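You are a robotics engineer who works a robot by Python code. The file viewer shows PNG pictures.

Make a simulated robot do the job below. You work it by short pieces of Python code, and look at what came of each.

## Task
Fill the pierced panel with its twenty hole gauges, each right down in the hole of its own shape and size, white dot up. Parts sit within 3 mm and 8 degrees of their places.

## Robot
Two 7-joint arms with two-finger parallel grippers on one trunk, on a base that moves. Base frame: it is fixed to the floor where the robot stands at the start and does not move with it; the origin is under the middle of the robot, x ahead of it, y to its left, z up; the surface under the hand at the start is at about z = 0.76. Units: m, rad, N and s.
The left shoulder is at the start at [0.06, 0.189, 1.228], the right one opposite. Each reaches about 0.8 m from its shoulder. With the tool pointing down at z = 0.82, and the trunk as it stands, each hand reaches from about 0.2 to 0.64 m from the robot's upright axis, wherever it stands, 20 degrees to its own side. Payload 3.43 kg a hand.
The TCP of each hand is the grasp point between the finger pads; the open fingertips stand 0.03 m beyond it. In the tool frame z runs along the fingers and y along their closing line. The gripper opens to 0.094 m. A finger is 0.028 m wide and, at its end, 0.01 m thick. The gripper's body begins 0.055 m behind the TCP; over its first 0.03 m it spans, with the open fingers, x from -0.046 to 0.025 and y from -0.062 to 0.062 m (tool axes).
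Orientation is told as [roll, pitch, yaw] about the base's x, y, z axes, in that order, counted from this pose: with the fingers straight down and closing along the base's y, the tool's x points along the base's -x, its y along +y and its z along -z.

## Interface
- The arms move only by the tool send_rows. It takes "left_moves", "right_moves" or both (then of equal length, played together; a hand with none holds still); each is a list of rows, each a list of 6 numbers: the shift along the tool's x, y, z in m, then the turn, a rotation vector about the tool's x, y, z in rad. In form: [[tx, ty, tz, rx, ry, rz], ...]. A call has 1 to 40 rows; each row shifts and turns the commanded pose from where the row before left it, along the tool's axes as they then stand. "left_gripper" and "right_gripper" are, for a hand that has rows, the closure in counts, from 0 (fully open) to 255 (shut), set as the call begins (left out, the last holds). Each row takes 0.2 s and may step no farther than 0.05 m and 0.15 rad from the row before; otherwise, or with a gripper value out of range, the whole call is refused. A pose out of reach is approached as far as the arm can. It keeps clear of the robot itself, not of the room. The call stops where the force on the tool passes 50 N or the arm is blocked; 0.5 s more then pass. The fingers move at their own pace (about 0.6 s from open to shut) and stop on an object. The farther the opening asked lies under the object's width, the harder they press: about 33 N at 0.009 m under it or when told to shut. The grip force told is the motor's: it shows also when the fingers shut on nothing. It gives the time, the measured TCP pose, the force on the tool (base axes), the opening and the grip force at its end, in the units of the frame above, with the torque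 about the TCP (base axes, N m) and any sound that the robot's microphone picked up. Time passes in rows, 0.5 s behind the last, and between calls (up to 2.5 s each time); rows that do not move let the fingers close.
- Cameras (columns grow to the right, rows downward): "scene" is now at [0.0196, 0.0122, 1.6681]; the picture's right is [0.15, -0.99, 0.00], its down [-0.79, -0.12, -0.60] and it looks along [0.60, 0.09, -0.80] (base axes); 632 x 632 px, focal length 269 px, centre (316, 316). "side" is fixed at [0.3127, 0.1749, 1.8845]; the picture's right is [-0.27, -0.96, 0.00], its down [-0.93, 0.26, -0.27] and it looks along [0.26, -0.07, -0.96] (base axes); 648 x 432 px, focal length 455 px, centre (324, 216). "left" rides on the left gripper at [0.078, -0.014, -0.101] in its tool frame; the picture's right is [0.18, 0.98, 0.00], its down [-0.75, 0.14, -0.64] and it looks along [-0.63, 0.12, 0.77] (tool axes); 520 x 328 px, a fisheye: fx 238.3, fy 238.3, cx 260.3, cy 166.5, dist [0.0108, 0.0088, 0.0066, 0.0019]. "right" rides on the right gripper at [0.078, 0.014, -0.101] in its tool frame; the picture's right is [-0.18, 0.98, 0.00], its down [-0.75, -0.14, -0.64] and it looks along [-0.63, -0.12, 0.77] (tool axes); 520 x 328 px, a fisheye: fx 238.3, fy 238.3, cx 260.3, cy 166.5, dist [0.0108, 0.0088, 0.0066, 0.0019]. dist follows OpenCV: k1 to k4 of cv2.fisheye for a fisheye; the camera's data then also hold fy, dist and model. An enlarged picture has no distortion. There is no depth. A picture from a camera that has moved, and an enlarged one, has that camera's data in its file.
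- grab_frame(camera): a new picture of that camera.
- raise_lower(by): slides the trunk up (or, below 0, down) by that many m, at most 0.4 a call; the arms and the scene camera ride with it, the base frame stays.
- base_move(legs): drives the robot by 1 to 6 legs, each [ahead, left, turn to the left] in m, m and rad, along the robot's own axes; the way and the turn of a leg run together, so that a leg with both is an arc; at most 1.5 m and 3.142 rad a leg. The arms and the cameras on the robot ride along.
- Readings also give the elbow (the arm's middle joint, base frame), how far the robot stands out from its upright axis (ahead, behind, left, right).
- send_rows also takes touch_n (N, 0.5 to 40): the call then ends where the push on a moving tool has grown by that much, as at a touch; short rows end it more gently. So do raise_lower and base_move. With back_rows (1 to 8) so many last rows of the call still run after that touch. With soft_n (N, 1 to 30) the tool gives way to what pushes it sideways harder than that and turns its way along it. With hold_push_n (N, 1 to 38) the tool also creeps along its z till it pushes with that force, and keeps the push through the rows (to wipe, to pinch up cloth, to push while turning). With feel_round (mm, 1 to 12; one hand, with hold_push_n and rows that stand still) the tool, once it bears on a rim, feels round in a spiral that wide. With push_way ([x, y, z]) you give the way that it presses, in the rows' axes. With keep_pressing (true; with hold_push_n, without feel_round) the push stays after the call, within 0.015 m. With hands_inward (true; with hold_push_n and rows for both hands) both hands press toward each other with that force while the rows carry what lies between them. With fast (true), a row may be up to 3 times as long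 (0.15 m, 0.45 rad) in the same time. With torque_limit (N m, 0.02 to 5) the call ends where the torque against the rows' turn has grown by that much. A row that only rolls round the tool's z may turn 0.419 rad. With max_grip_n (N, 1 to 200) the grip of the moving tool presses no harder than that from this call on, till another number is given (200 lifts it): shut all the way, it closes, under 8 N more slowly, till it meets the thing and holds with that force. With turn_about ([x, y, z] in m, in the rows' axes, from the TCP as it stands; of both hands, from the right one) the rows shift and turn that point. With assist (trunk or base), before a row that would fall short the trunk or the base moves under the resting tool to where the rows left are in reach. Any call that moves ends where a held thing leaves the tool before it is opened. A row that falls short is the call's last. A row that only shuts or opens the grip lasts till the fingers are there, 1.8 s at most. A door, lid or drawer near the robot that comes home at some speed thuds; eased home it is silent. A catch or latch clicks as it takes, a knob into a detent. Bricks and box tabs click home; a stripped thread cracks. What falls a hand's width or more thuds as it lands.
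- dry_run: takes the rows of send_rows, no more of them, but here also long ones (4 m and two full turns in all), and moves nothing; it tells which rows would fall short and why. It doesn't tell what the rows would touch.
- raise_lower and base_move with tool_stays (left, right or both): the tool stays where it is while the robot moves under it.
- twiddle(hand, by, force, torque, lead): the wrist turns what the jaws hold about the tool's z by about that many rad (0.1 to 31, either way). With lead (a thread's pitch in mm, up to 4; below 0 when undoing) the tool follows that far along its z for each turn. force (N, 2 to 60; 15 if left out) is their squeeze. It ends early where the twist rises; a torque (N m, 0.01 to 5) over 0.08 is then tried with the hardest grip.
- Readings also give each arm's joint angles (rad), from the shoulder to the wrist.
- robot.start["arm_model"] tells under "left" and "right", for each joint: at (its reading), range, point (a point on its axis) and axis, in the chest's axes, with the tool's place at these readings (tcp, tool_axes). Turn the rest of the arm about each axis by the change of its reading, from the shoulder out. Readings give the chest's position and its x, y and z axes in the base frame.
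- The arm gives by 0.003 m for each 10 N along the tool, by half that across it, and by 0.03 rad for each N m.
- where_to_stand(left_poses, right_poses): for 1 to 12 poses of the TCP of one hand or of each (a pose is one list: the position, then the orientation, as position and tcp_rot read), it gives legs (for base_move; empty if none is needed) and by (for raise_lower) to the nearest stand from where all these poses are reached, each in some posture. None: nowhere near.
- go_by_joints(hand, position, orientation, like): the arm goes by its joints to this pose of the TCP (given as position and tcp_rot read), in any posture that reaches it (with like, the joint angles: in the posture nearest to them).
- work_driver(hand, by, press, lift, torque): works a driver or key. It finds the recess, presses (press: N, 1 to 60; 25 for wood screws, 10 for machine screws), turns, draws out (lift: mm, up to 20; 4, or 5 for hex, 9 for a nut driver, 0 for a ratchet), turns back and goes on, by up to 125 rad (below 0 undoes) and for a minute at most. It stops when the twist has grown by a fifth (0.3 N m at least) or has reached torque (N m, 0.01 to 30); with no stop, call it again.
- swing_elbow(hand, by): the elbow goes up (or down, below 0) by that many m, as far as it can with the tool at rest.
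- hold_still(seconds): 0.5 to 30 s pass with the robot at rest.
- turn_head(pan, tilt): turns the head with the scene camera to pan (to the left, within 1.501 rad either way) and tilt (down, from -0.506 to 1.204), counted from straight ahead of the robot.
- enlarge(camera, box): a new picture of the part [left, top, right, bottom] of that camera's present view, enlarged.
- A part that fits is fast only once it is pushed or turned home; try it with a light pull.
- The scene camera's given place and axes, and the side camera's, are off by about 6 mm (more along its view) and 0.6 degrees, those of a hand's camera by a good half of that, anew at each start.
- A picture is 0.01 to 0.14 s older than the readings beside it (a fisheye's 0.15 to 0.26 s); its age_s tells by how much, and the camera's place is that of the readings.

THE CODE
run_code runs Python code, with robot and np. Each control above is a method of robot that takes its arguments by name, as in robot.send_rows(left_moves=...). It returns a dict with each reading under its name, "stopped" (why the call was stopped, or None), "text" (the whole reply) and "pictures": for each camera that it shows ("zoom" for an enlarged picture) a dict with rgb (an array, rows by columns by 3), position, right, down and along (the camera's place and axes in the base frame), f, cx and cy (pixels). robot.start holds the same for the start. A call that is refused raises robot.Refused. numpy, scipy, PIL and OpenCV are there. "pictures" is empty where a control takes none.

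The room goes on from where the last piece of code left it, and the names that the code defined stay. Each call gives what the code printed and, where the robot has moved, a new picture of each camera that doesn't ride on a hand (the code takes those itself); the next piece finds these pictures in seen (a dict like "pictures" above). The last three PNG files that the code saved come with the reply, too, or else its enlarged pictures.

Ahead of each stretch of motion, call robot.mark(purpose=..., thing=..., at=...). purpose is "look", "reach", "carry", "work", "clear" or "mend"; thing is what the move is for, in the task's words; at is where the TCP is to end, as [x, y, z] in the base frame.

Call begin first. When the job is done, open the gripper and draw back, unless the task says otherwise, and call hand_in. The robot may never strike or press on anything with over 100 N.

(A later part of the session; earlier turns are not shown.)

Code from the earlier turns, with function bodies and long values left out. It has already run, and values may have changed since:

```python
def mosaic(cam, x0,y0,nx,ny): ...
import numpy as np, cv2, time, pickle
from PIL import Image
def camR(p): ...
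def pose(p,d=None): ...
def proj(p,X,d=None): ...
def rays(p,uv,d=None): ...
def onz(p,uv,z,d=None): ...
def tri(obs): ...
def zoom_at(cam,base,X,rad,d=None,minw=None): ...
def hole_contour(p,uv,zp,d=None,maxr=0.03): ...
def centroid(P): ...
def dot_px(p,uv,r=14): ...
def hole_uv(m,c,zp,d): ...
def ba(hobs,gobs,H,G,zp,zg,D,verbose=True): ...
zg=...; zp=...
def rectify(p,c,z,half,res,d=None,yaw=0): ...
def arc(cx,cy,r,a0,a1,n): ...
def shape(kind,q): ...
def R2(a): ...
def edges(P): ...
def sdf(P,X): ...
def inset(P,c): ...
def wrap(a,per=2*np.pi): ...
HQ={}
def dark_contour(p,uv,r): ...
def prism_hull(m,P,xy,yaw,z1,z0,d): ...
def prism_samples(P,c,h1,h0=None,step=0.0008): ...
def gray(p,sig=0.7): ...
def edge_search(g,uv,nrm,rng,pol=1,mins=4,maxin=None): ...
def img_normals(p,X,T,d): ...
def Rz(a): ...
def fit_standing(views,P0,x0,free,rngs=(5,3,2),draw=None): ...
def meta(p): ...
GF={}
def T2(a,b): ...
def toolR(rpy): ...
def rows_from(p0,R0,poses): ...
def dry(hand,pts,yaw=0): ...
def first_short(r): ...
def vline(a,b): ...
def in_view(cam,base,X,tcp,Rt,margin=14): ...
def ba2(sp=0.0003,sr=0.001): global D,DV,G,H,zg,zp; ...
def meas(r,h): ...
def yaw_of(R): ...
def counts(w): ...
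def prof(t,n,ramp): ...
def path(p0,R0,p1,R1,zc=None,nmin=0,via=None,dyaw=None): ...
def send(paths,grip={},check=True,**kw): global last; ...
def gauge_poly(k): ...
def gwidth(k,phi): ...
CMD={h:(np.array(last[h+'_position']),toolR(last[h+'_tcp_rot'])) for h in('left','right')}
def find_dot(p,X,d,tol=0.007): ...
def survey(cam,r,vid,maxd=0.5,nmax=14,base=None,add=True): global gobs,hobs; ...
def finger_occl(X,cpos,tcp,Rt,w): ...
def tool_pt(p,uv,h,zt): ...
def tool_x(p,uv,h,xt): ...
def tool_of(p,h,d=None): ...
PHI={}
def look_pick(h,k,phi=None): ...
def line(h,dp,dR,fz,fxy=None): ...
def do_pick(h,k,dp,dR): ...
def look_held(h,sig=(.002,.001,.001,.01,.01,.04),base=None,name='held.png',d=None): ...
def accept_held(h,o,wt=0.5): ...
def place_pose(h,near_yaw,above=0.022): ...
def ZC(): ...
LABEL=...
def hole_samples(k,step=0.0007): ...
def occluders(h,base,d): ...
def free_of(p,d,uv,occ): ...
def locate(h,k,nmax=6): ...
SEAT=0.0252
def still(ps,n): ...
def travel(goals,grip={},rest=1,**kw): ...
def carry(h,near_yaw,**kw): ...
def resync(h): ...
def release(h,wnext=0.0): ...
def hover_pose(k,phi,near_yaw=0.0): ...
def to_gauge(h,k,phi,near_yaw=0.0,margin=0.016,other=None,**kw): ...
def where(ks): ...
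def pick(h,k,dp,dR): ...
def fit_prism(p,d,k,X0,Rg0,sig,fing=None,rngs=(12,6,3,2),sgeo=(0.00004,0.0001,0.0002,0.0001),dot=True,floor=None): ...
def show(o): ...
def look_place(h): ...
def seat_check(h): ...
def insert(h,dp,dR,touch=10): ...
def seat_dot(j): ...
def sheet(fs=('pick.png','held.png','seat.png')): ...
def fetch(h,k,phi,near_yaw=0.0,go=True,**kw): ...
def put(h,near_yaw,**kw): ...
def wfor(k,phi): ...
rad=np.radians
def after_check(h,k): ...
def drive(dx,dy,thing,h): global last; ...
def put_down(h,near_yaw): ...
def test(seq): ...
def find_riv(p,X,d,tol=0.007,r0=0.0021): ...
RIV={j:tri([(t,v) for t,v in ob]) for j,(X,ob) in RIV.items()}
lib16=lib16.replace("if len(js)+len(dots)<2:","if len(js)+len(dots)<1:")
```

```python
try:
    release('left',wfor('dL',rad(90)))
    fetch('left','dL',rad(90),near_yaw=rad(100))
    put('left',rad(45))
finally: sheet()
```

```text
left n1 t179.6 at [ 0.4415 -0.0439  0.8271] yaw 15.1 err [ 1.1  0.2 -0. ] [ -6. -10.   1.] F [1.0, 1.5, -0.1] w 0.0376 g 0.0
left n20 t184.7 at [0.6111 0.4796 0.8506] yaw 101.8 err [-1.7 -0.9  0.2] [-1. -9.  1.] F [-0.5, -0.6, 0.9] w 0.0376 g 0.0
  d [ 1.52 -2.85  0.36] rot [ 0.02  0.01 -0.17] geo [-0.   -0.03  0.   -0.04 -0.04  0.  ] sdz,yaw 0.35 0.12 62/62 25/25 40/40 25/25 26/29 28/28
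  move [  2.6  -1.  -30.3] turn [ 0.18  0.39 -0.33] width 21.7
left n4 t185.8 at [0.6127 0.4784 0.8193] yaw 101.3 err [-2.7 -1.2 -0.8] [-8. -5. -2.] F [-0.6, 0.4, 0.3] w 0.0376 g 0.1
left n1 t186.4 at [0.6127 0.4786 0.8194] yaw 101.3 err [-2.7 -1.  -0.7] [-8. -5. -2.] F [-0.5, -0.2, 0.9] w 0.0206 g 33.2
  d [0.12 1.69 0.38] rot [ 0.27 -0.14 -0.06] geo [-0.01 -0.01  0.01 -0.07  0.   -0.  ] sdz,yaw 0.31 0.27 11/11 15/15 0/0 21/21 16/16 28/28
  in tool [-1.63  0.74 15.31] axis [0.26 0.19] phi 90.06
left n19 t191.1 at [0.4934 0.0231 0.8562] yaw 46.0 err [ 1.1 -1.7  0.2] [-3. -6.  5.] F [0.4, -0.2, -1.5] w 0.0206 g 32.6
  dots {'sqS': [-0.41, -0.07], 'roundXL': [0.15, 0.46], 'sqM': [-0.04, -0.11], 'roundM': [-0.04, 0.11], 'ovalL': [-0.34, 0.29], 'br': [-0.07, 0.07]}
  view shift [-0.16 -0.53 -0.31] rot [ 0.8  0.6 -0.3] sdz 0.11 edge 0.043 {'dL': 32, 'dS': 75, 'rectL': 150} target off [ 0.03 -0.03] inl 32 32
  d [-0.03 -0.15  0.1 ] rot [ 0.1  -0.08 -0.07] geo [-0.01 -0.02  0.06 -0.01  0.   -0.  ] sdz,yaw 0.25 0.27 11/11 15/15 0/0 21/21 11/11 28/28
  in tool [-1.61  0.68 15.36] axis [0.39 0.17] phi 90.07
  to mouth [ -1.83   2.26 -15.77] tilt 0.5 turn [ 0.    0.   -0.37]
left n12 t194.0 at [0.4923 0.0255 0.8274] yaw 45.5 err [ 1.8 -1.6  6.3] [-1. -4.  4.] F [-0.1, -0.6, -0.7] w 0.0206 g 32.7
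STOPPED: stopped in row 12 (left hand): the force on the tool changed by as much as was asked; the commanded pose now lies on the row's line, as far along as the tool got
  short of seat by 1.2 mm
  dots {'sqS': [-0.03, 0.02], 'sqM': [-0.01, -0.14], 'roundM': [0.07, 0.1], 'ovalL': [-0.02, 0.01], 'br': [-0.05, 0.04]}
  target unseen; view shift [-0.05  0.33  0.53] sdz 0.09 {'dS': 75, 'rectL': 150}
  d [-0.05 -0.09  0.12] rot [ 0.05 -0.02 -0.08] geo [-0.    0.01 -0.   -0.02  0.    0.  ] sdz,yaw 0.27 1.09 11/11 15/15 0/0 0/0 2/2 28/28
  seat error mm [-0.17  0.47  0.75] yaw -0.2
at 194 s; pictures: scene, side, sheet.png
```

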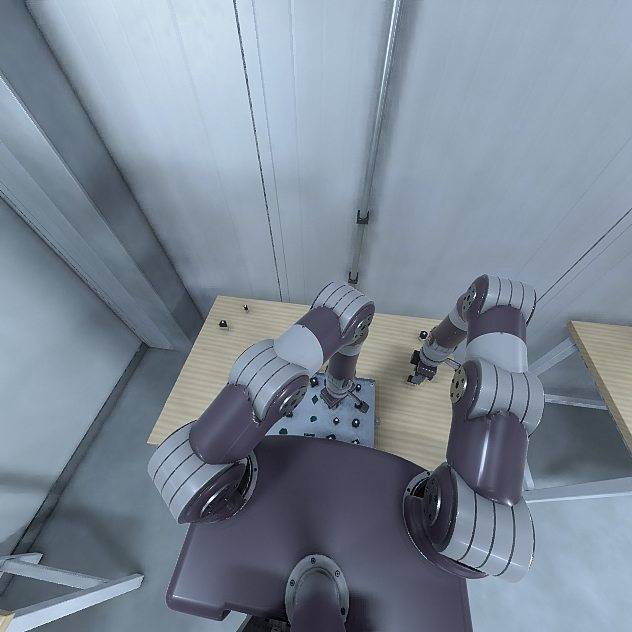

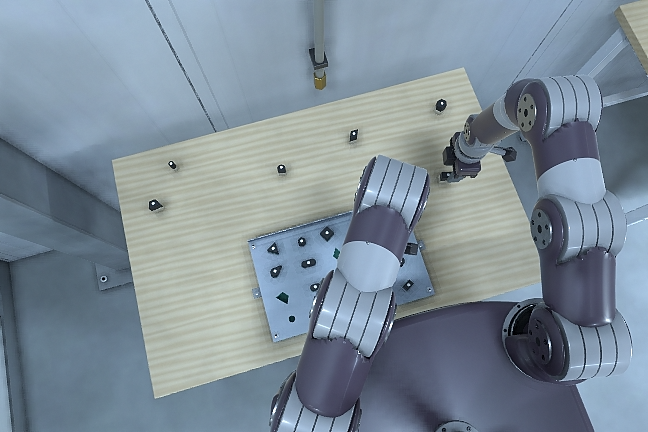

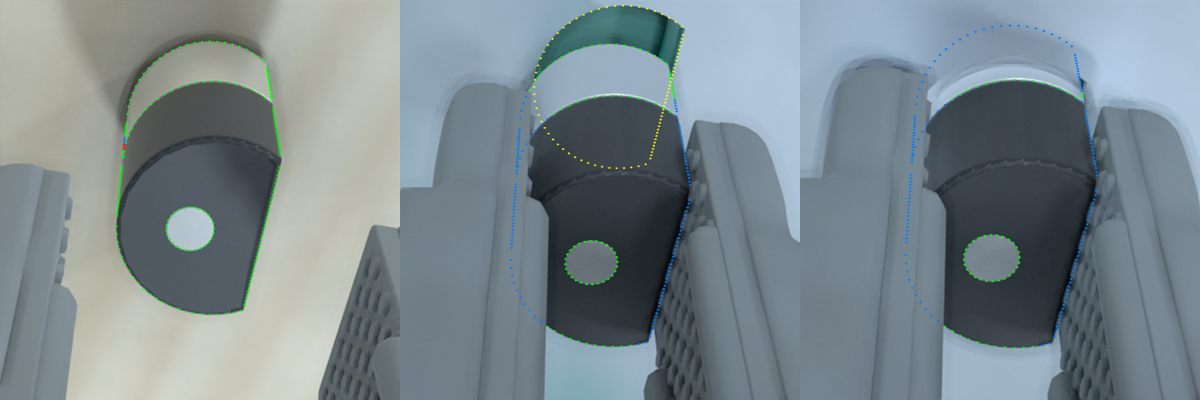

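```python
try:
    release('left',wfor('dS',rad(90))); o=after_check('left','dL')
    if o['X'][2]-zp-SEAT>0.0012: raise RuntimeError('dL high')
    fetch('left','dS',rad(90),near_yaw=rad(78))
    put('left',rad(120))
finally: sheet()
```

```text
left n1 t194.5 at [0.4929 0.0274 0.8271] yaw 45.5 err [ 2.4  0.3 -0.1] [-3. -3.  4.] F [-0.5, -0.3, -0.2] w 0.0317 g 0.1
  dots {'dL': [0.2, 0.64], 'sqS': [0.01, -0.04], 'sqM': [0.01, -0.19], 'roundM': [0.04, 0.07], 'ovalL': [-0.06, 0.04], 'br': [-0.14, 0.02]}
  target unseen; view shift [1.42 1.55 0.42] sdz 0.09 {'dS': 75, 'rectL': 150}
  d [0.04 0.37 0.51] rot [ 0.25 -0.13 -0.27] geo [-0.    0.   -0.   -0.02  0.01  0.03] sdz,yaw 0.27 0.11 62/62 23/24 31/35 0/0 4/4 28/28
  released: seat error mm [0.04 0.37 0.51]
left n14 t197.6 at [0.7515 0.1701 0.8508] yaw 78.1 err [-0.4  0.3  0.4] [-0. -6. -1.] F [-0.4, 0.2, -0.3] w 0.0317 g 0.0
  d [ 0.93 -0.61 -1.4 ] rot [ 0.03 -0.07 -0.11] geo [-0.01 -0.05 -0.   -0.03  0.06  0.02] sdz,yaw 0.46 0.19 51/51 25/25 40/40 24/25 28/30 28/28
  move [  0.1  -0.3 -33.6] turn [ 0.16  0.26 -0.3 ] width 15.7
left n4 t198.7 at [0.7506 0.1695 0.8185] yaw 77.9 err [-1.5  0.1  1.7] [-4. -4.  2.] F [-0.2, 0.6, 0.0] w 0.0317 g 0.1
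left n1 t199.2 at [0.7509 0.1691 0.8187] yaw 77.9 err [-1.2 -0.3  1.9] [-4. -4.  2.] F [0.5, 0.0, 0.3] w 0.0145 g 32.8
  d [0.98 1.86 0.07] rot [ 0.11  0.47 -0.05] geo [ 0.   -0.01 -0.   -0.    0.    0.  ] sdz,yaw 0.41 0.28 7/7 11/11 0/0 19/19 12/12 18/18
  in tool [-2.02  0.32 15.62] axis [ 0.06 -0.43] phi 90.05
left n16 t202.6 at [0.4348 0.0864 0.8529] yaw 120.8 err [-2.8  0.  -3.3] [-3. -9.  3.] F [-0.8, 0.1, -0.5] w 0.0145 g 33.2
  dots {'sqS': [0.04, 0.04], 'ovalL': [-0.0, 0.08], 'slot': [-0.59, 0.01], 'sqL': [-0.01, 0.03], 'hexS': [0.05, 0.05], 'rectS': [-0.04, -0.48]}
  view shift [-3.33  0.5  -0.23] rot [0.3 0.8 1.2] sdz 0.13 edge 0.085 {'dS': 26, 'rectL': 17, 'rhomb': 124} target off [ 0.04 -0.02] inl 26 26
  d [-0.07 -0.07 -0.01] rot [ 0.06 -0.26 -0.01] geo [-0.    0.01 -0.02 -0.05 -0.    0.  ] sdz,yaw 0.3 0.27 6/6 11/11 0/0 19/19 12/12 19/19
  in tool [-2.02  0.41 15.66] axis [-0.03 -0.17] phi 90.02
  to mouth [  2.79   1.09 -11.99] tilt 0.63 turn [ 0.    0.   -0.23]
left n12 t205.6 at [0.4405 0.087  0.826 ] yaw 120.3 err [ 0.1 -0.5  1. ] [-2. -5. -2.] F [-3.0, -1.5, -0.4] w 0.0145 g 33.2
STOPPED: stopped in row 12 (left hand): the force on the tool changed by as much as was asked; the commanded pose now lies on the row's line, as far along as the tool got
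  short of seat by -0.7 mm
  dots {'sqS': [0.06, 0.02], 'ovalL': [0.02, 0.03], 'sqL': [-0.05, 0.02], 'hexS': [-0.0, 0.06], 'rectS': [-0.02, -0.09]}
  target unseen; view shift [-2.17  0.39 -0.44] sdz 0.09 {'rectL': 13, 'rhomb': 124}
  d [ 0.02  0.05 -0.13] rot [ 0.06 -0.09  0.03] geo [ 0.01 -0.   -0.   -0.04 -0.    0.  ] sdz,yaw 0.33 1.34 6/6 12/12 0/0 0/0 0/0 19/19
  seat error mm [ 0.5   0.73 -0.07] yaw -0.23
at 206 s; pictures: scene, side, sheet.png
```

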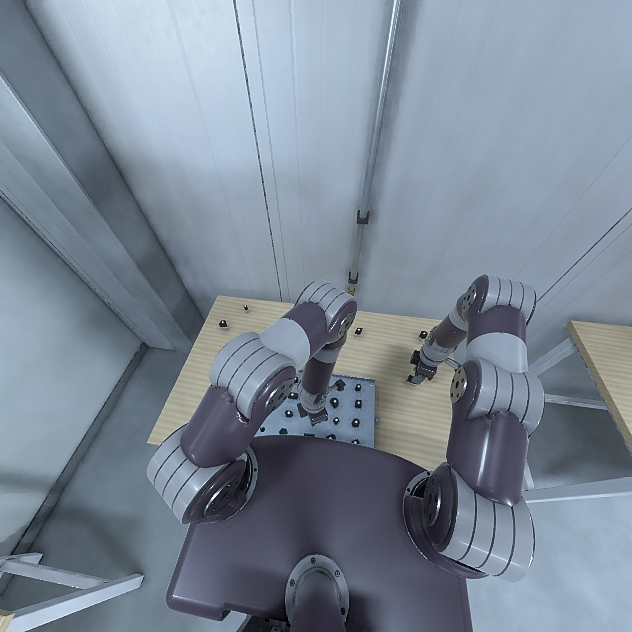

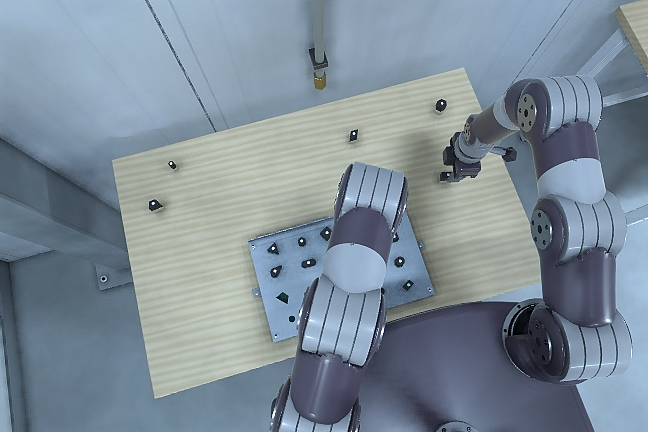

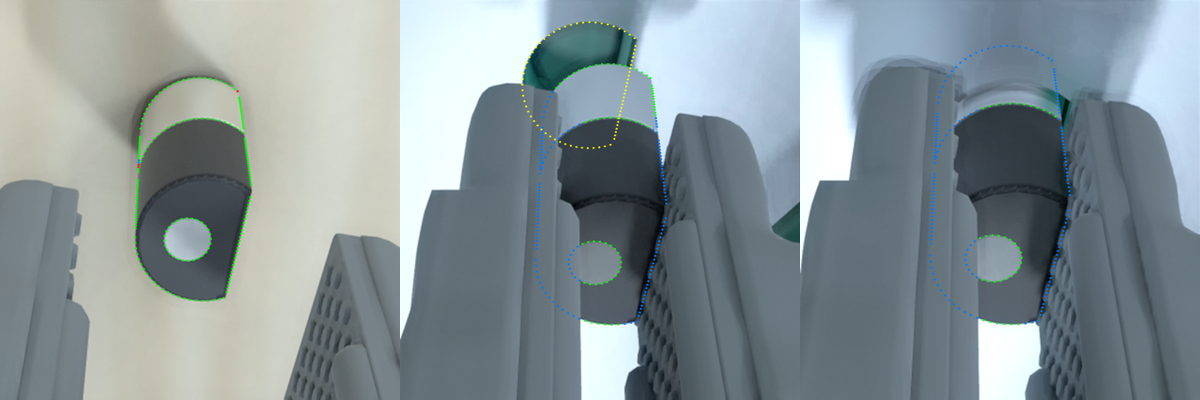

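```python
mv=np.array([0.122,0.078,0])
try:
    release('left',0.030)
    pL=np.r_[GF['roundS'][:2]-mv[:2],zg+0.066]
    robot.mark(purpose='reach',thing=LABEL['roundS'],at=[float(x) for x in pL])
    travel({'left':(pL,rad(75),dict(zc=zg+0.066))},rest=0)
    fetch('right','rectL',0.0,go=False)
    put('right',rad(90))
finally: sheet()
```

```text
left n1 t206.2 at [0.4412 0.0865 0.826 ] yaw 120.3 err [ 0.8 -1.  -3.3] [-2. -5. -2.] F [-0.4, -0.1, -0.4] w 0.0294 g 0.0
left n13 t209.4 at [0.7139 0.3634 0.8704] yaw 74.9 err [-3.   2.9  1. ] [-1. -9. -2.] F [0.5, 0.5, -0.4] w 0.0294 g 0.1
  d [ 2.53 -0.22 -1.39] rot [-0.07  0.02 -0.17] geo [-0.01 -0.    0.03 -0.03  0.01 -0.  ] sdz,yaw 0.24 0.06 77/77 77/77 30/40 77/77 25/28 28/28
  move [  1.4   1.9 -34.6] turn [-0.19  0.02 -0.1 ] width 17.0
right n4 t210.6 at [ 0.6182 -0.2309  0.8155] yaw 76.2 err [ 0.2 -0.1 -0.3] [ 7. -1.  1.] F [-0.8, -0.7, 0.5] w 0.0328 g 0.0
right n1 t211.2 at [ 0.6182 -0.2308  0.8156] yaw 76.2 err [ 0.2 -0.  -0.2] [ 7. -1.  1.] F [-0.2, -0.4, -0.3] w 0.0159 g 32.9
  d [-0.02  0.63  1.07] rot [-0.32  0.07 -0.04] geo [-0.01  0.02  0.01  0.01  0.   -0.  ] sdz,yaw 0.26 0.17 12/12 32/32 3/11 46/46 16/16 21/21
  in tool [-0.61  0.18 14.64] axis [-0.39  0.01] phi 0.04
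right n18 t214.9 at [0.3806 0.0938 0.8585] yaw 90.6 err [-0.6  1.4  2.9] [ 3. -4. -1.] F [-0.4, 0.2, -1.2] w 0.0159 g 33.3
  dots {'dS': [0.7, 0.14], 'ovalL': [0.11, 0.07], 'sqS': [0.05, -0.01], 'dL': [0.13, 0.54], 'sqL': [0.18, -0.04]}
  view shift [-2.61 -0.43 -0.7 ] rot [2.1 0.  0.7] sdz 0.21 edge 0.092 {'rectL': 47, 'hexL': 14, 'rhomb': 124} target off [ 0. -0.] inl 47 47
  d [-0.07 -0.21  0.41] rot [-0.05  0.06  0.01] geo [-0.02  0.03 -0.03 -0.    0.    0.  ] sdz,yaw 0.22 0.16 12/12 32/32 9/9 46/46 16/16 21/21
  in tool [-0.7   0.17 14.65] axis [-0.44 -0.05] phi -0.01
  to mouth [  1.62  -0.15 -19.99] tilt 0.27 turn [ 0.  0. -0.]
right n13 t217.9 at [0.3827 0.0927 0.8239] yaw 90.5 err [-0.1  0.4  7.5] [ 5. -4. -3.] F [0.7, 1.5, -1.0] w 0.0159 g 33.1
STOPPED: stopped in row 12 (right hand): the force on the tool changed by as much as was asked; the commanded pose now lies on the row's line, as far along as the tool got
  short of seat by -0.4 mm
  dots {'dS': [0.63, 0.06], 'ovalL': [0.06, -0.01], 'sqS': [-0.01, -0.03], 'dL': [0.19, 0.56]}
  target unseen; view shift [-4.34  0.24 -1.65] sdz 0.29 {'rhomb': 124}
  d [-0.01 -0.11  0.07] rot [ 0.02 -0.13 -0.1 ] geo [-0.    0.02 -0.    0.   -0.    0.  ] sdz,yaw 0.23 0.28 12/12 32/32 3/3 0/0 1/1 21/21
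  seat error mm [ 0.45 -0.22 -0.48] yaw -0.1
at 218 s; pictures: scene, side, sheet.png
```

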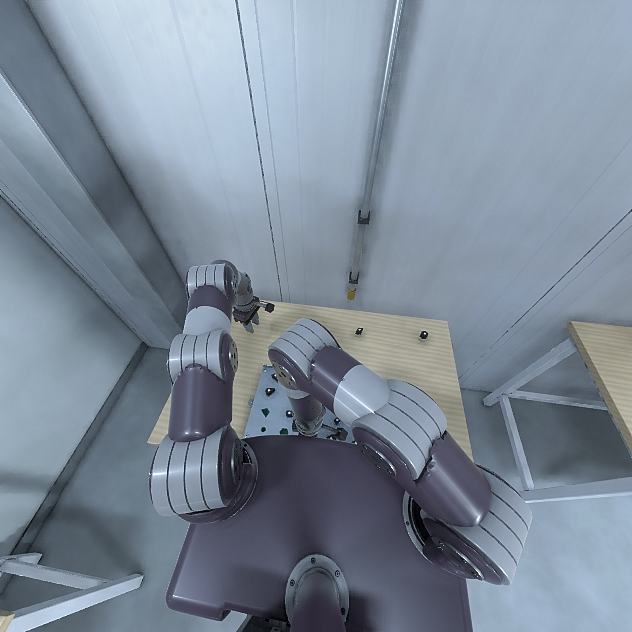

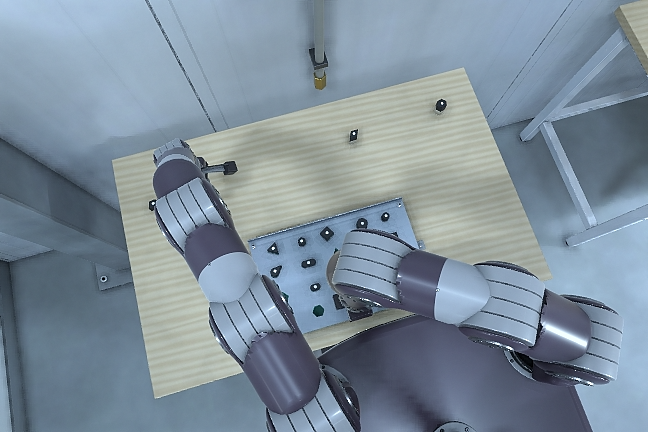

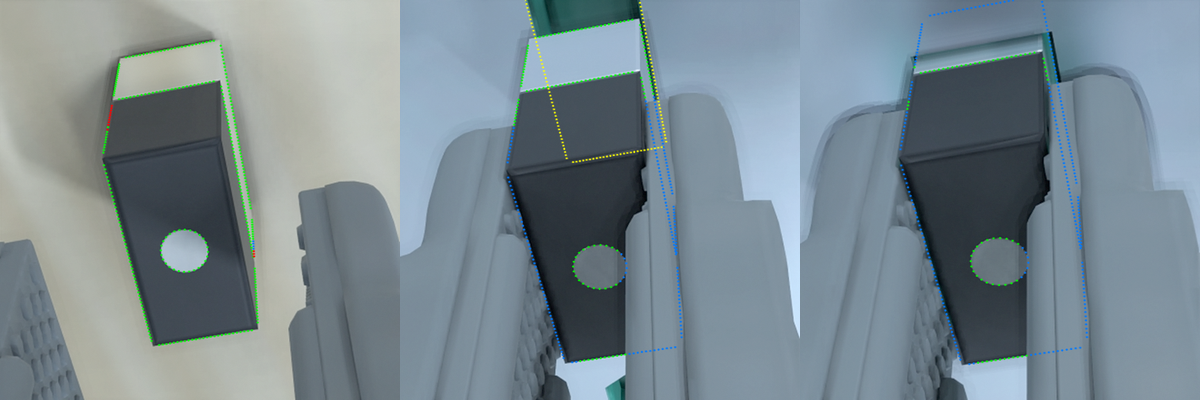

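```python
phiR=np.pi-np.arctan2(HQ['rhomb'][1],HQ['rhomb'][0]); print(np.degrees(phiR),gwidth('rhomb',phiR))
release('right',wfor('rhomb',phiR))
p,ty,wd=hover_pose('rhomb',phiR,rad(90)); pR=np.r_[p[:2]-mv[:2],zg+0.066]
robot.mark(purpose='reach',thing=LABEL['rhomb'],at=[float(x) for x in p])
travel({'right':(pR,ty,dict(zc=zg+0.066))},rest=0)
r=drive(mv[0],mv[1],LABEL['rhomb'],'right')
where(['rhomb','hexL','roundS','trap'])
```

```text
147.2597105382984 (np.float64(0.01837953589644874), np.float64(0.0))
right n1 t218.4 at [0.3827 0.0923 0.8243] yaw 90.5 err [-0.1  0.   3.3] [ 3. -4. -3.] F [0.1, 0.1, -0.4] w 0.0344 g 0.0
right n13 t221.4 at [ 0.6689 -0.1154  0.869 ] yaw 92.2 err [ 0.2 -2.  -0.4] [4. 2. 0.] F [0.3, 0.0, -0.4] w 0.0344 g 0.0
chest [0.286, 0.1096, 1.2283] [ 1.     -0.0012 -0.0039] robot [0.2835, 0.1081, 0.003] stopped None
left [0.8409, 0.4417, 0.8697] [-0.011, -0.001, 1.305] 0.0294 yaw vs cmd -0.004
right [0.7942, -0.0371, 0.8699] [0.002, -0.002, 1.61] 0.0344 yaw vs cmd 0.0004
rhomb hidden or moved; hexL hidden or moved; roundS hidden or moved; trap hidden or moved;
at 223 s; pictures: scene, side, 881_zoom.png, 882_zoom.png, 883_zoom.png
```

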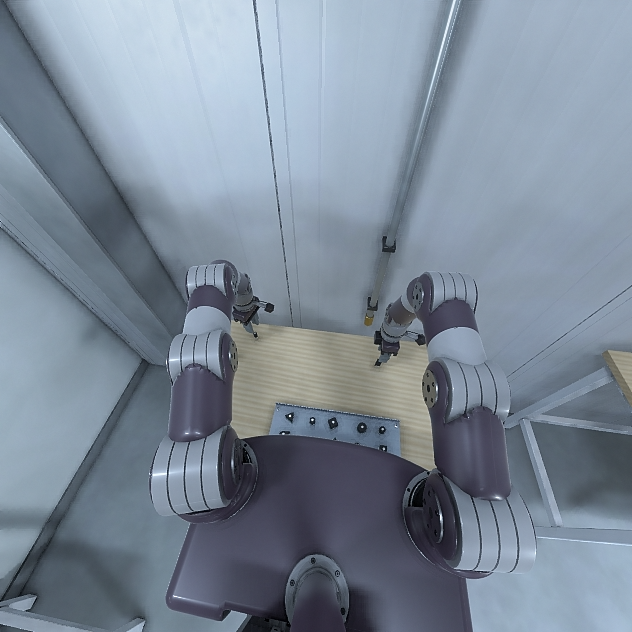

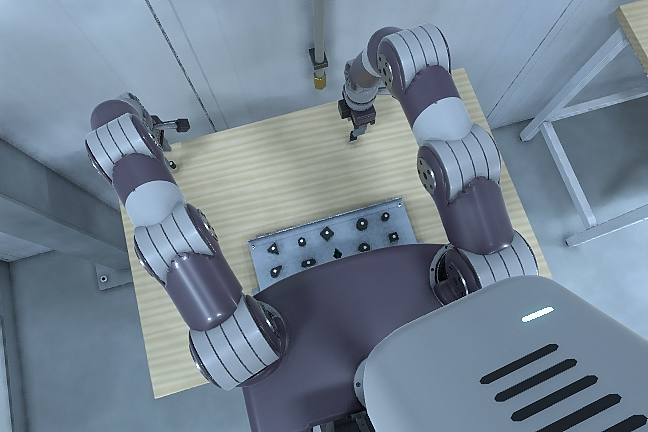

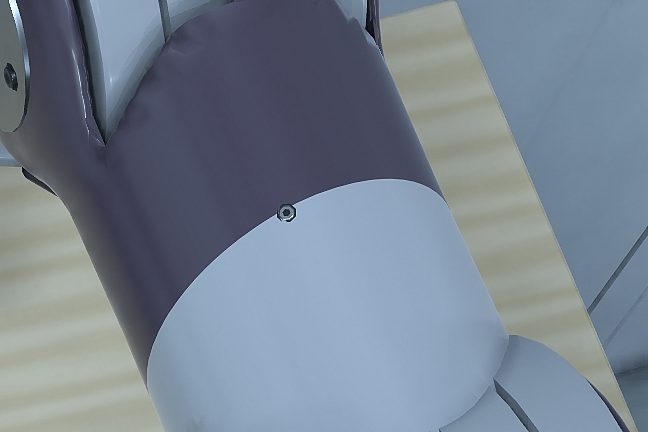

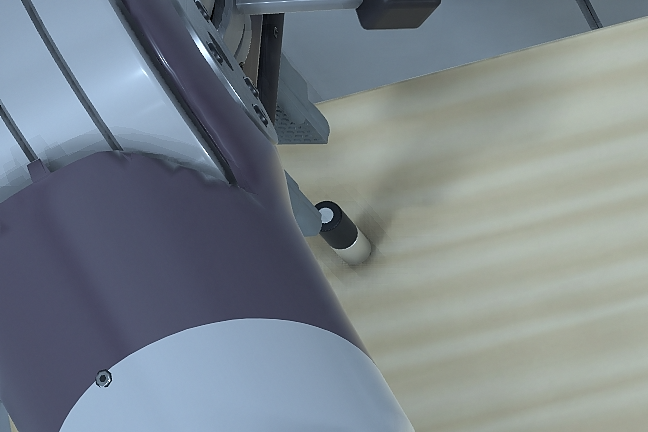

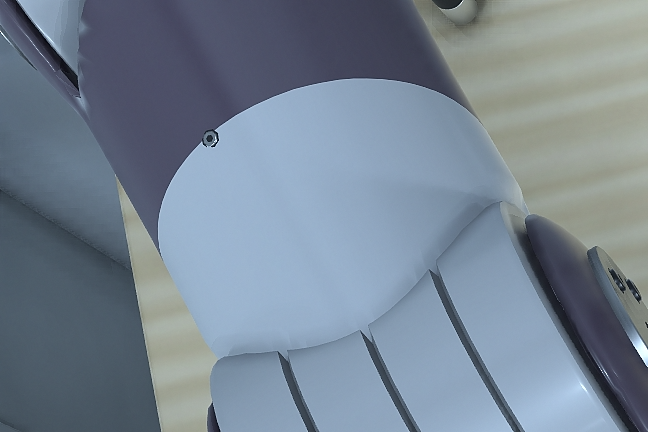

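```python
last=robot.hold_still(seconds=0.5); resync('left'); resync('right'); PHI['rhomb']=phiR
try:
    fetch('right','rhomb',phiR,go=False)
    put('right',rad(148))
finally: sheet()
```

```text
d [4.14 2.37 0.37] rot [-0.07 -0.04 -0.11] geo [-0.01  0.02  0.04 -0.05 -0.01  0.  ] sdz,yaw 0.34 0.09 62/62 62/62 31/38 60/62 0/0 28/28
  move [ -0.6   3.8 -52.4] turn [-0.15  0.15 -0.03] width 18.4
right n4 t224.8 at [ 0.7929 -0.034   0.8174] yaw 92.2 err [ 1.7  0.3 -0.4] [4. 2. 1.] F [0.4, -0.1, -0.7] w 0.0344 g 0.0
right n1 t225.4 at [ 0.7928 -0.0336  0.8176] yaw 92.2 err [ 1.6  0.7 -0.2] [4. 2. 1.] F [0.3, -0.6, 0.4] w 0.0173 g 33.2
  d [-0.    0.1   0.27] rot [-0.24  0.56 -0.  ] geo [-0.    0.04 -0.02 -0.04  0.    0.  ] sdz,yaw 0.38 0.18 16/16 25/25 7/8 36/36 0/0 28/28
  in tool [-0.1   0.   15.43] axis [-0.29 -0.53] phi 147.26
right n16 t228.7 at [0.4972 0.0941 0.8554] yaw 147.7 err [-1.8  1.  -0.7] [ 2. -2. -3.] F [0.5, -0.2, -1.0] w 0.0173 g 32.8
  dots {'sqL': [-0.13, 0.03], 'dS': [0.42, 0.15], 'dL': [0.13, 0.59], 'slot': [0.37, 0.09], 'hexS': [-0.1, 0.08], 'sqS': [-0.06, -0.03]}
  view shift [-3.9  -3.7  -1.09] rot [-1.4  2.4  1.5] sdz 0.22 edge 0.07 {'rhomb': 47} target off [ 0.01 -0.05] inl 47 47
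  d [-0.06 -0.15  0.09] rot [-0.06 -0.04  0.03] geo [-0.01  0.05 -0.07 -0.04 -0.    0.  ] sdz,yaw 0.28 0.17 16/16 25/25 9/9 36/36 0/0 28/28
  in tool [-0.15  0.14 15.45] axis [-0.36 -0.56] phi 147.23
  to mouth [  3.22   1.24 -15.39] tilt 0.56 turn [0.   0.   0.05]
right n12 t231.7 at [0.5007 0.0943 0.826 ] yaw 147.8 err [-1.5  0.   4.5] [ 5.  4. -2.] F [-2.6, 1.2, -0.7] w 0.0173 g 33.6
STOPPED: stopped in row 12 (right hand): the force on the tool changed by as much as was asked; the commanded pose now lies on the row's line, as far along as the tool got
  short of seat by 0.2 mm
  dots {'sqL': [-0.03, -0.03], 'dL': [0.11, 0.57], 'hexS': [0.04, 0.02], 'sqS': [-0.06, 0.0], 'roundL': [0.3, -0.23]}
  target unseen; view shift [-3.69 -1.35 -1.38] sdz 0.2 {}
  d [ 0.   -0.01  0.  ] rot [-0.04 -0.15 -0.06] geo [ 0.    0.01  0.   -0.04 -0.    0.  ] sdz,yaw 0.31 0.3 16/16 25/25 9/9 0/0 0/0 28/28
  seat error mm [0.95 0.18 0.07] yaw -0.07
at 232 s; pictures: scene, side, sheet.png
```

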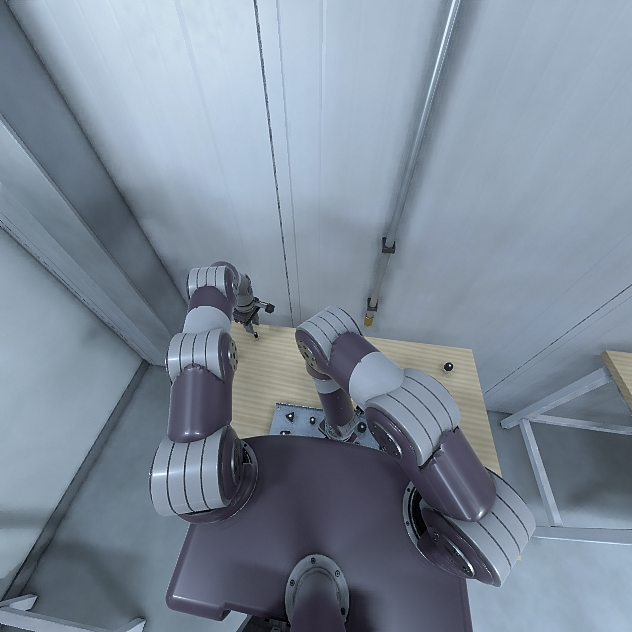

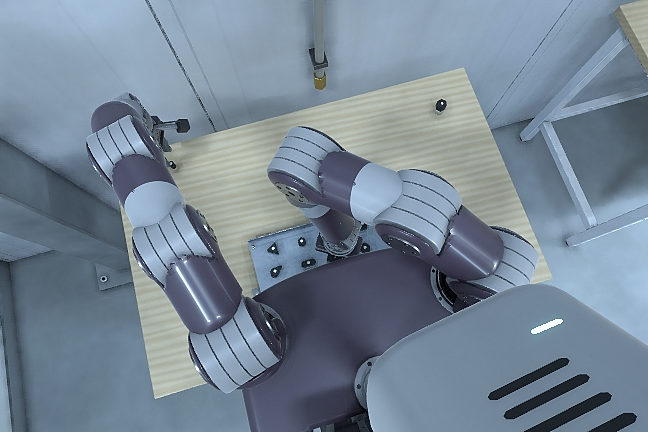

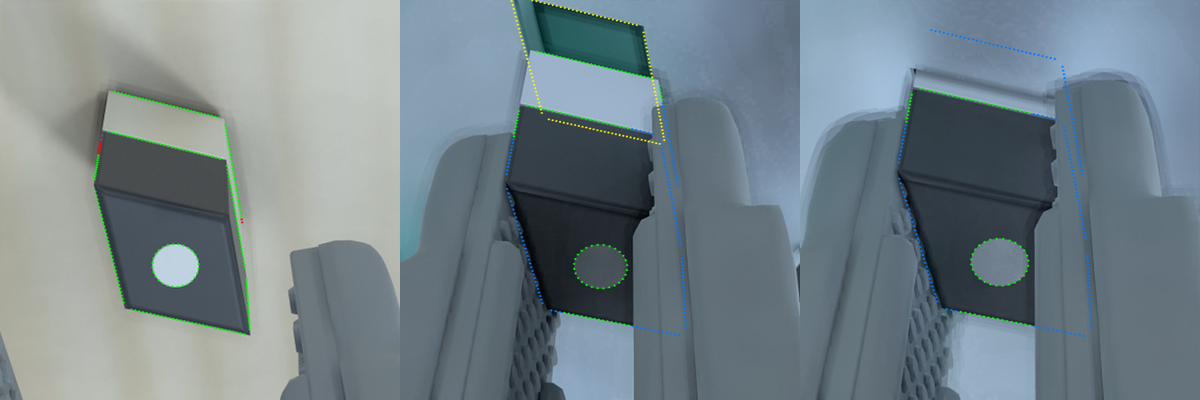

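```python
try:
    release('right',wfor('hexL',0))
    fetch('right','hexL',rad(120),near_yaw=rad(105))
    a=[np.array(Image.open(f).resize((400,400))) for f in('pick.png','held0.png')]
    PHI['roundS']=None
    fetch('left','roundS',None,go=False)
    a+=[np.array(Image.open(f).resize((400,400))) for f in('pick.png','held0.png')]
    sheet(()); Image.fromarray(np.hstack(a)).save('sheet.png')
except Exception:
    sheet(('pick.png','held0.png')); raise
```

```text
right n1 t232.4 at [0.5022 0.0951 0.826 ] yaw 147.8 err [-0.   0.8 -0.7] [ 7. -1. -1.] F [0.7, 0.0, -0.6] w 0.0385 g 0.0
right n18 t236.8 at [ 0.8079 -0.2871  0.8468] yaw 105.3 err [-3.  -2.1 -3.6] [ 3. -0. -1.] F [-0.2, -0.1, -0.8] w 0.0385 g 0.1
  d [4.45 2.26 0.55] rot [-0.07 -0.02 -0.09] geo [ 0.    0.01  0.04 -0.05 -0.01  0.01] sdz,yaw 0.35 0.14 60/60 60/60 40/40 60/60 24/27 28/28
  move [  2.9   3.  -30.2] turn [-0.21 -0.05 -0.11] width 24.0
right n4 t238.0 at [ 0.8126 -0.2828  0.8186] yaw 105.3 err [-1.2 -0.9 -1.6] [6. 3. 1.] F [0.2, -0.2, -1.0] w 0.0385 g 0.1
right n1 t238.5 at [ 0.8128 -0.2831  0.8185] yaw 105.3 err [-1.  -1.2 -1.7] [7. 3. 1.] F [0.0, 0.5, -0.6] w 0.0232 g 32.6
  d [-0.03 -0.36 -0.97] rot [-0.48  0.01 -0.07] geo [ 0.02  0.03 -0.06 -0.05 -0.    0.01] sdz,yaw 0.32 0.18 27/27 36/36 0/0 48/48 15/15 28/28
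  in tool [ 0.34  0.12 16.67] axis [-0.53 -0.13] phi 120.07
  d [ 0.88 -0.68 -0.57] rot [ 0.01 -0.06  0.  ] geo [-0.   -0.05  0.03 -0.01 -0.    0.  ] sdz,yaw 0.63 0.01 38/38 34/34 40/40 34/34 24/28 28/28
  move [  0.1  -1.3 -52. ] turn [ 0.11  0.52 -0.  ] width 13.9
left n4 t239.8 at [0.8398 0.4398 0.8176] yaw 74.8 err [-0.9 -0.6 -0.5] [-5. -7. -3.] F [-0.5, 0.2, -0.4] w 0.0294 g 0.1
left n1 t240.7 at [0.8402 0.4396 0.8175] yaw 74.8 err [-0.5 -0.8 -0.6] [-4. -5. -3.] F [-0.4, 0.1, -0.8] w 0.0125 g 32.5
  d [ 0.32 -0.32  0.44] rot [0.06 0.5  0.  ] geo [-0.01  0.01 -0.02  0.03  0.    0.  ] sdz,yaw 0.57 0.01 9/9 15/15 0/0 29/29 11/11 17/17
  in tool [ 0.22 -0.39 15.26] axis [-0.05 -0.44] phi 74.79
at 241 s; pictures: scene, side, sheet.png
```

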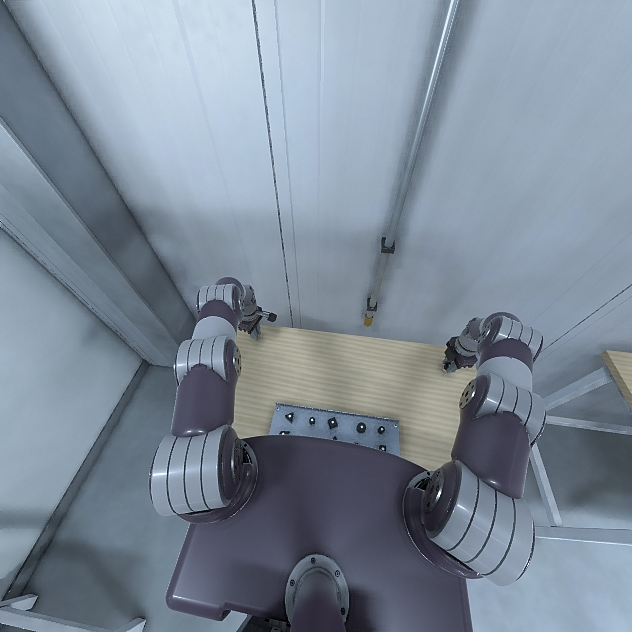

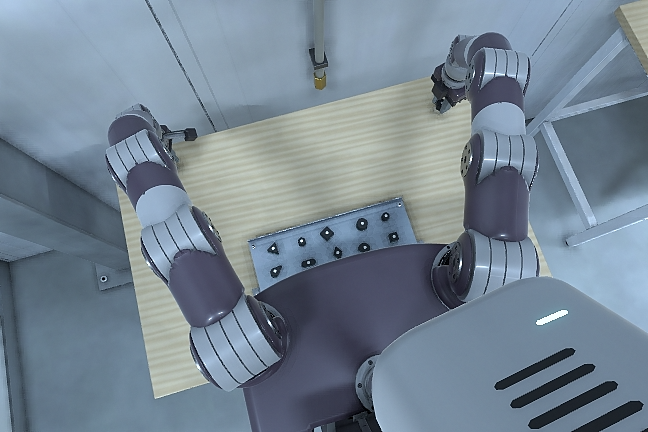

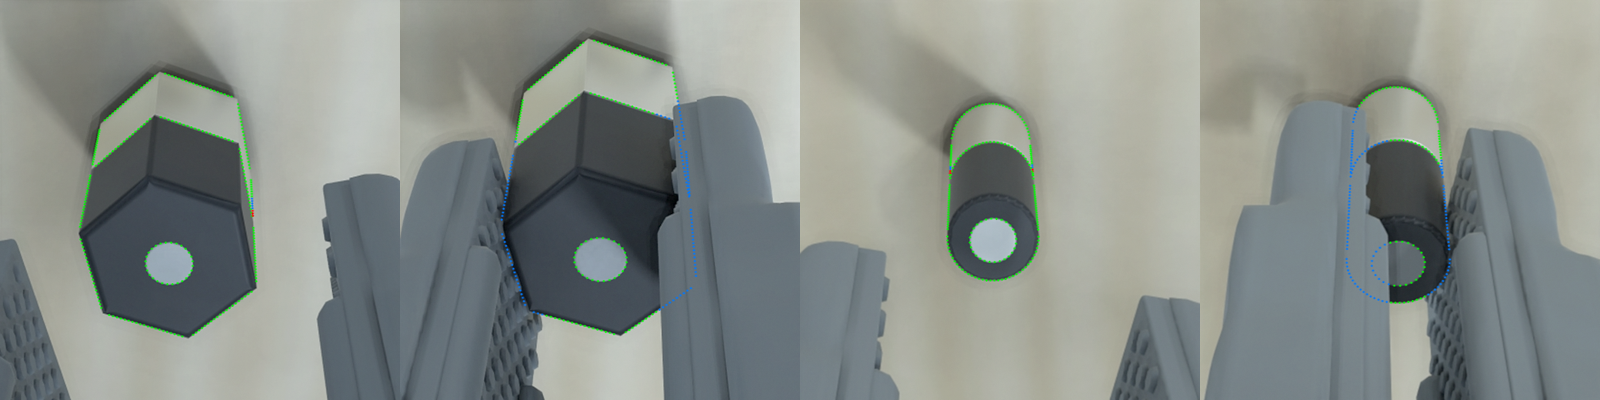

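```python
mv=np.array([-0.117,0.105,0]); z=ZC()+0.003
p,ty=place_pose('right',rad(90))
robot.mark(purpose='carry',thing='the large hexagon gauge (right hand) and the smallest round gauge (left hand)',at=[float(x) for x in np.r_[(p-mv)[:2],z]])
travel({'right':(np.r_[(p-mv)[:2],z],ty,dict(zc=z,via=[0.67,-0.085])),'left':([0.66,0.345,z],rad(70),dict(zc=z))},rest=0)
r=drive(mv[0],mv[1],LABEL['hexL'],'right')
where(['trap'])
try: put_down('right',rad(90))
finally: sheet()
```

```text
right n16 t245.0 at [0.4981 0.0701 0.8875] yaw 90.8 err [-0.4 -0.2  1.1] [-2. -2.  3.] F [0.7, 0.0, -1.0] w 0.0232 g 32.6
left n16 t245.0 at [0.6585 0.344  0.8841] yaw 69.6 err [-1.5 -1.  -2.3] [ -5. -10.  -8.] F [-0.7, -0.1, -0.8] w 0.0125 g 32.8
chest [0.1657, 0.2141, 1.235] [ 1.0e+00 -1.2e-03 -5.0e-04] robot [0.1632, 0.2104, 0.002] stopped None
left [0.5397, 0.4502, 0.8853] [-0.011, 0.001, 1.215] 0.0125 yaw vs cmd -0.0067
right [0.3789, 0.1766, 0.8885] [-0.004, 0.002, 1.58] 0.0232 yaw vs cmd -0.0025
trap [ 0.  -0.4]; 
right n6 t248.1 at [0.3831 0.1729 0.8577] yaw 90.5 err [ 1.6 -2.4  0.8] [-2. -4. -2.] F [0.5, -1.4, -1.2] w 0.0232 g 33.1
  dots {'ovalS': [-0.02, -0.07], 'dS': [0.47, 0.24], 'slot': [-0.01, -0.1], 'rhomb': [0.49, 0.01], 'hexS': [-0.0, 0.04]}
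  view shift [-3.73 -0.09 -0.85] rot [1.6 1.9 0.7] sdz 0.25 edge 0.046 {'hexL': 52, 'roundS': 18} target off [-0.03  0.02] inl 52 52
  d [-0.05  0.1  -0.16] rot [ 0.1  -0.01 -0.05] geo [ 0.01 -0.01 -0.01 -0.01 -0.    0.  ] sdz,yaw 0.26 0.18 27/27 36/36 0/0 48/48 15/15 27/28
  in tool [ 0.49  0.23 16.44] axis [-0.43 -0.12] phi 120.05
  to mouth [ -1.44   3.12 -16.55] tilt 0.43 turn [0.   0.   0.04]
right n13 t251.0 at [0.3836 0.1766 0.8271] yaw 90.5 err [ 3.5 -1.8  6. ] [-2. -2. -3.] F [-0.2, -0.7, -1.7] w 0.0232 g 33.1
STOPPED: stopped in row 12 (right hand): the force on the tool changed by as much as was asked; the commanded pose now lies on the row's line, as far along as the tool got
  short of seat by 0.1 mm
  dots {'ovalS': [-0.08, 0.04], 'dS': [0.39, 0.29], 'slot': [-0.04, -0.12], 'rhomb': [0.46, 0.02], 'hexS': [-0.0, 0.01]}
  target unseen; view shift [-3.18 -0.6  -0.09] sdz 0.42 {}
  d [ 0.06  0.1  -0.22] rot [-0.02  0.02 -0.02] geo [ 0.01 -0.   -0.   -0.01 -0.    0.  ] sdz,yaw 0.28 0.24 27/27 36/36 0/0 0/0 0/0 28/28
  seat error mm [ 0.24  0.52 -0.16] yaw -0.1
at 251 s; pictures: scene, side, sheet.png
```

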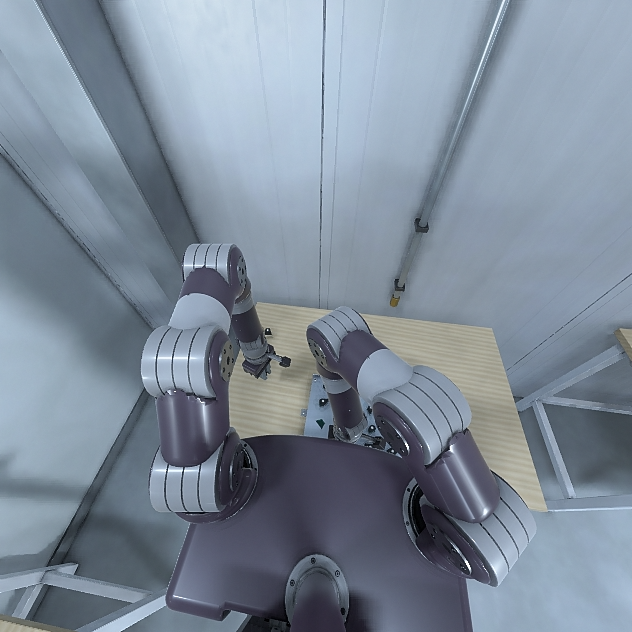

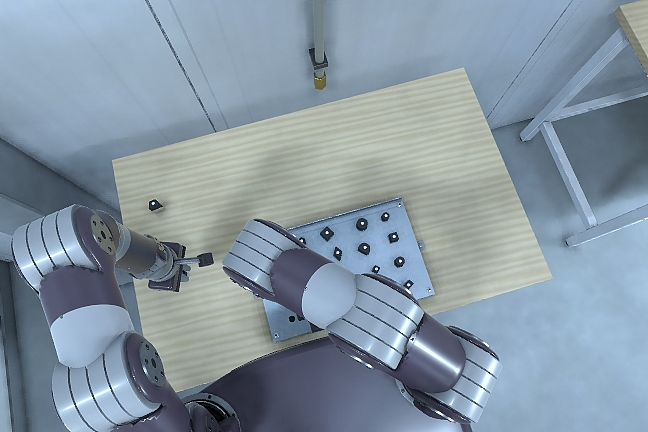

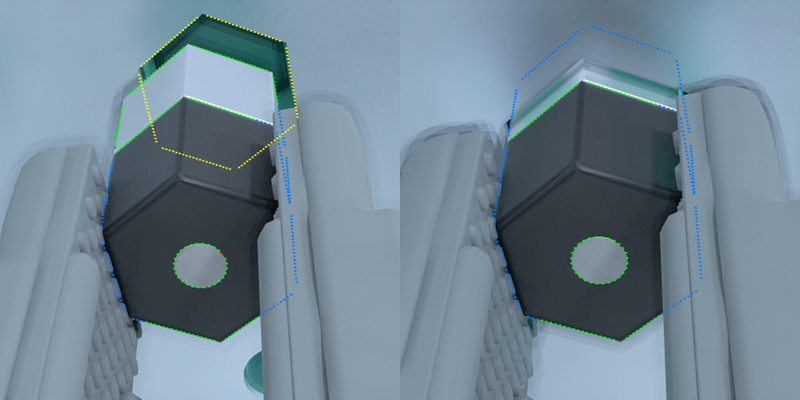

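```python
release('right',0.036)
pr=[0.43,-0.16,1.0]
robot.mark(purpose='clear',thing=LABEL['hexL'],at=pr)
ps=path(*CMD['right'],np.array([pr[0],pr[1],0.875]),toolR([0,0,0]),zc=0.875,via=[0.465,0.01])
n=len(ps); ps=[(p+[0,0,(pr[2]-0.875)*prof(i+1-4,n-4,3)],R) for i,(p,R) in enumerate(ps)]
rw=np.array(rows_from(*CMD['right'],ps)); print(np.linalg.norm(rw[:,:3],axis=1).max())
send({'right':ps})
CMD['left']=(CMD['left'][0],Rz(-0.004)@CMD['left'][1]); resync('left')
try:
    p,ty=place_pose('left',rad(70),above=0.016)
    robot.mark(purpose='carry',thing=LABEL['roundS'],at=[float(x) for x in p])
    ps=still(path(*CMD['left'],p,toolR([0,0,ty]),zc=ZC()),2)
    send({'left':ps,'right':[CMD['right']]*len(ps)},grip={'right':0})
    dp,dR=look_place('left'); insert('left',dp,dR); e=seat_check('left')
finally: sheet()
```

```text
right n1 t251.7 at [0.3834 0.1768 0.8269] yaw 90.5 err [ 3.3 -1.6  0.6] [-2. -2. -3.] F [0.2, -0.1, 0.2] w 0.0361 g 0.0
0.03395488919531324
right n16 t256.1 at [ 0.4303 -0.1612  1.0009] yaw 0.1 err [ 0.3 -1.2  0.9] [-5. -6.  1.] F [-0.3, -0.4, 0.4] w 0.0361 g 0.0
left n12 t259.4 at [0.3796 0.241  0.854 ] yaw 69.6 err [-0.4  0.6 -2. ] [-3. -8. -8.] F [0.2, 0.0, 0.8] w 0.0125 g 33.3
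right n12 t259.4 at [ 0.4301 -0.1608  1.0012] yaw 0.1 err [ 0.1 -0.8  1.2] [-3. -4.  1.] F [0.2, 0.6, 0.0] w 0.0936 g 0.0
  dots {'hexL': [0.01, -0.04], 'ovalS': [0.06, 0.01], 'drop': [0.01, -0.01], 'slot': [-0.01, -0.03]}
  view shift [-1.67 -0.9   0.47] rot [-0.9 -0.3  1.4] sdz 0.23 edge 0.086 {'roundS': 32, 'trap': 130} target off [0.06 0.02] inl 32 32
  d [ 0.   -0.21  0.07] rot [ 0.01 -0.28  0.  ] geo [-0.01 -0.01  0.03  0.06 -0.   -0.  ] sdz,yaw 0.33 0.01 9/9 16/16 0/0 29/29 12/12 17/17
  in tool [ 0.31 -0.44 15.36] axis [ 0.05 -0.17] phi 74.8
  to mouth [  1.51   0.65 -13.65] tilt 0.31 turn [0. 0. 0.]
left n12 t262.4 at [0.3813 0.2412 0.826 ] yaw 69.6 err [-0.2  0.1  2.8] [-6. -4. -7.] F [-1.0, -0.8, 2.8] w 0.0125 g 32.8
STOPPED: stopped in row 12 (left hand): the force on the tool changed by as much as was asked; the commanded pose now lies on the row's line, as far along as the tool got
  short of seat by -0.1 mm
  dots {'hexL': [0.1, -0.07], 'ovalS': [0.03, -0.01], 'slot': [-0.08, 0.01], 'tri': [-0.0, 0.06]}
  target unseen; view shift [-0.58  2.87  0.53] sdz 0.24 {'trap': 130}
  d [-0.06 -0.02  0.18] rot [-0.05  0.01  0.  ] geo [-0.01  0.01 -0.    0.06  0.    0.  ] sdz,yaw 0.38 0.01 9/9 16/16 0/0 0/0 0/0 17/17
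  seat error mm [ 0.62  1.22 -1.05] yaw -
at 262 s; pictures: scene, side, sheet.png
```

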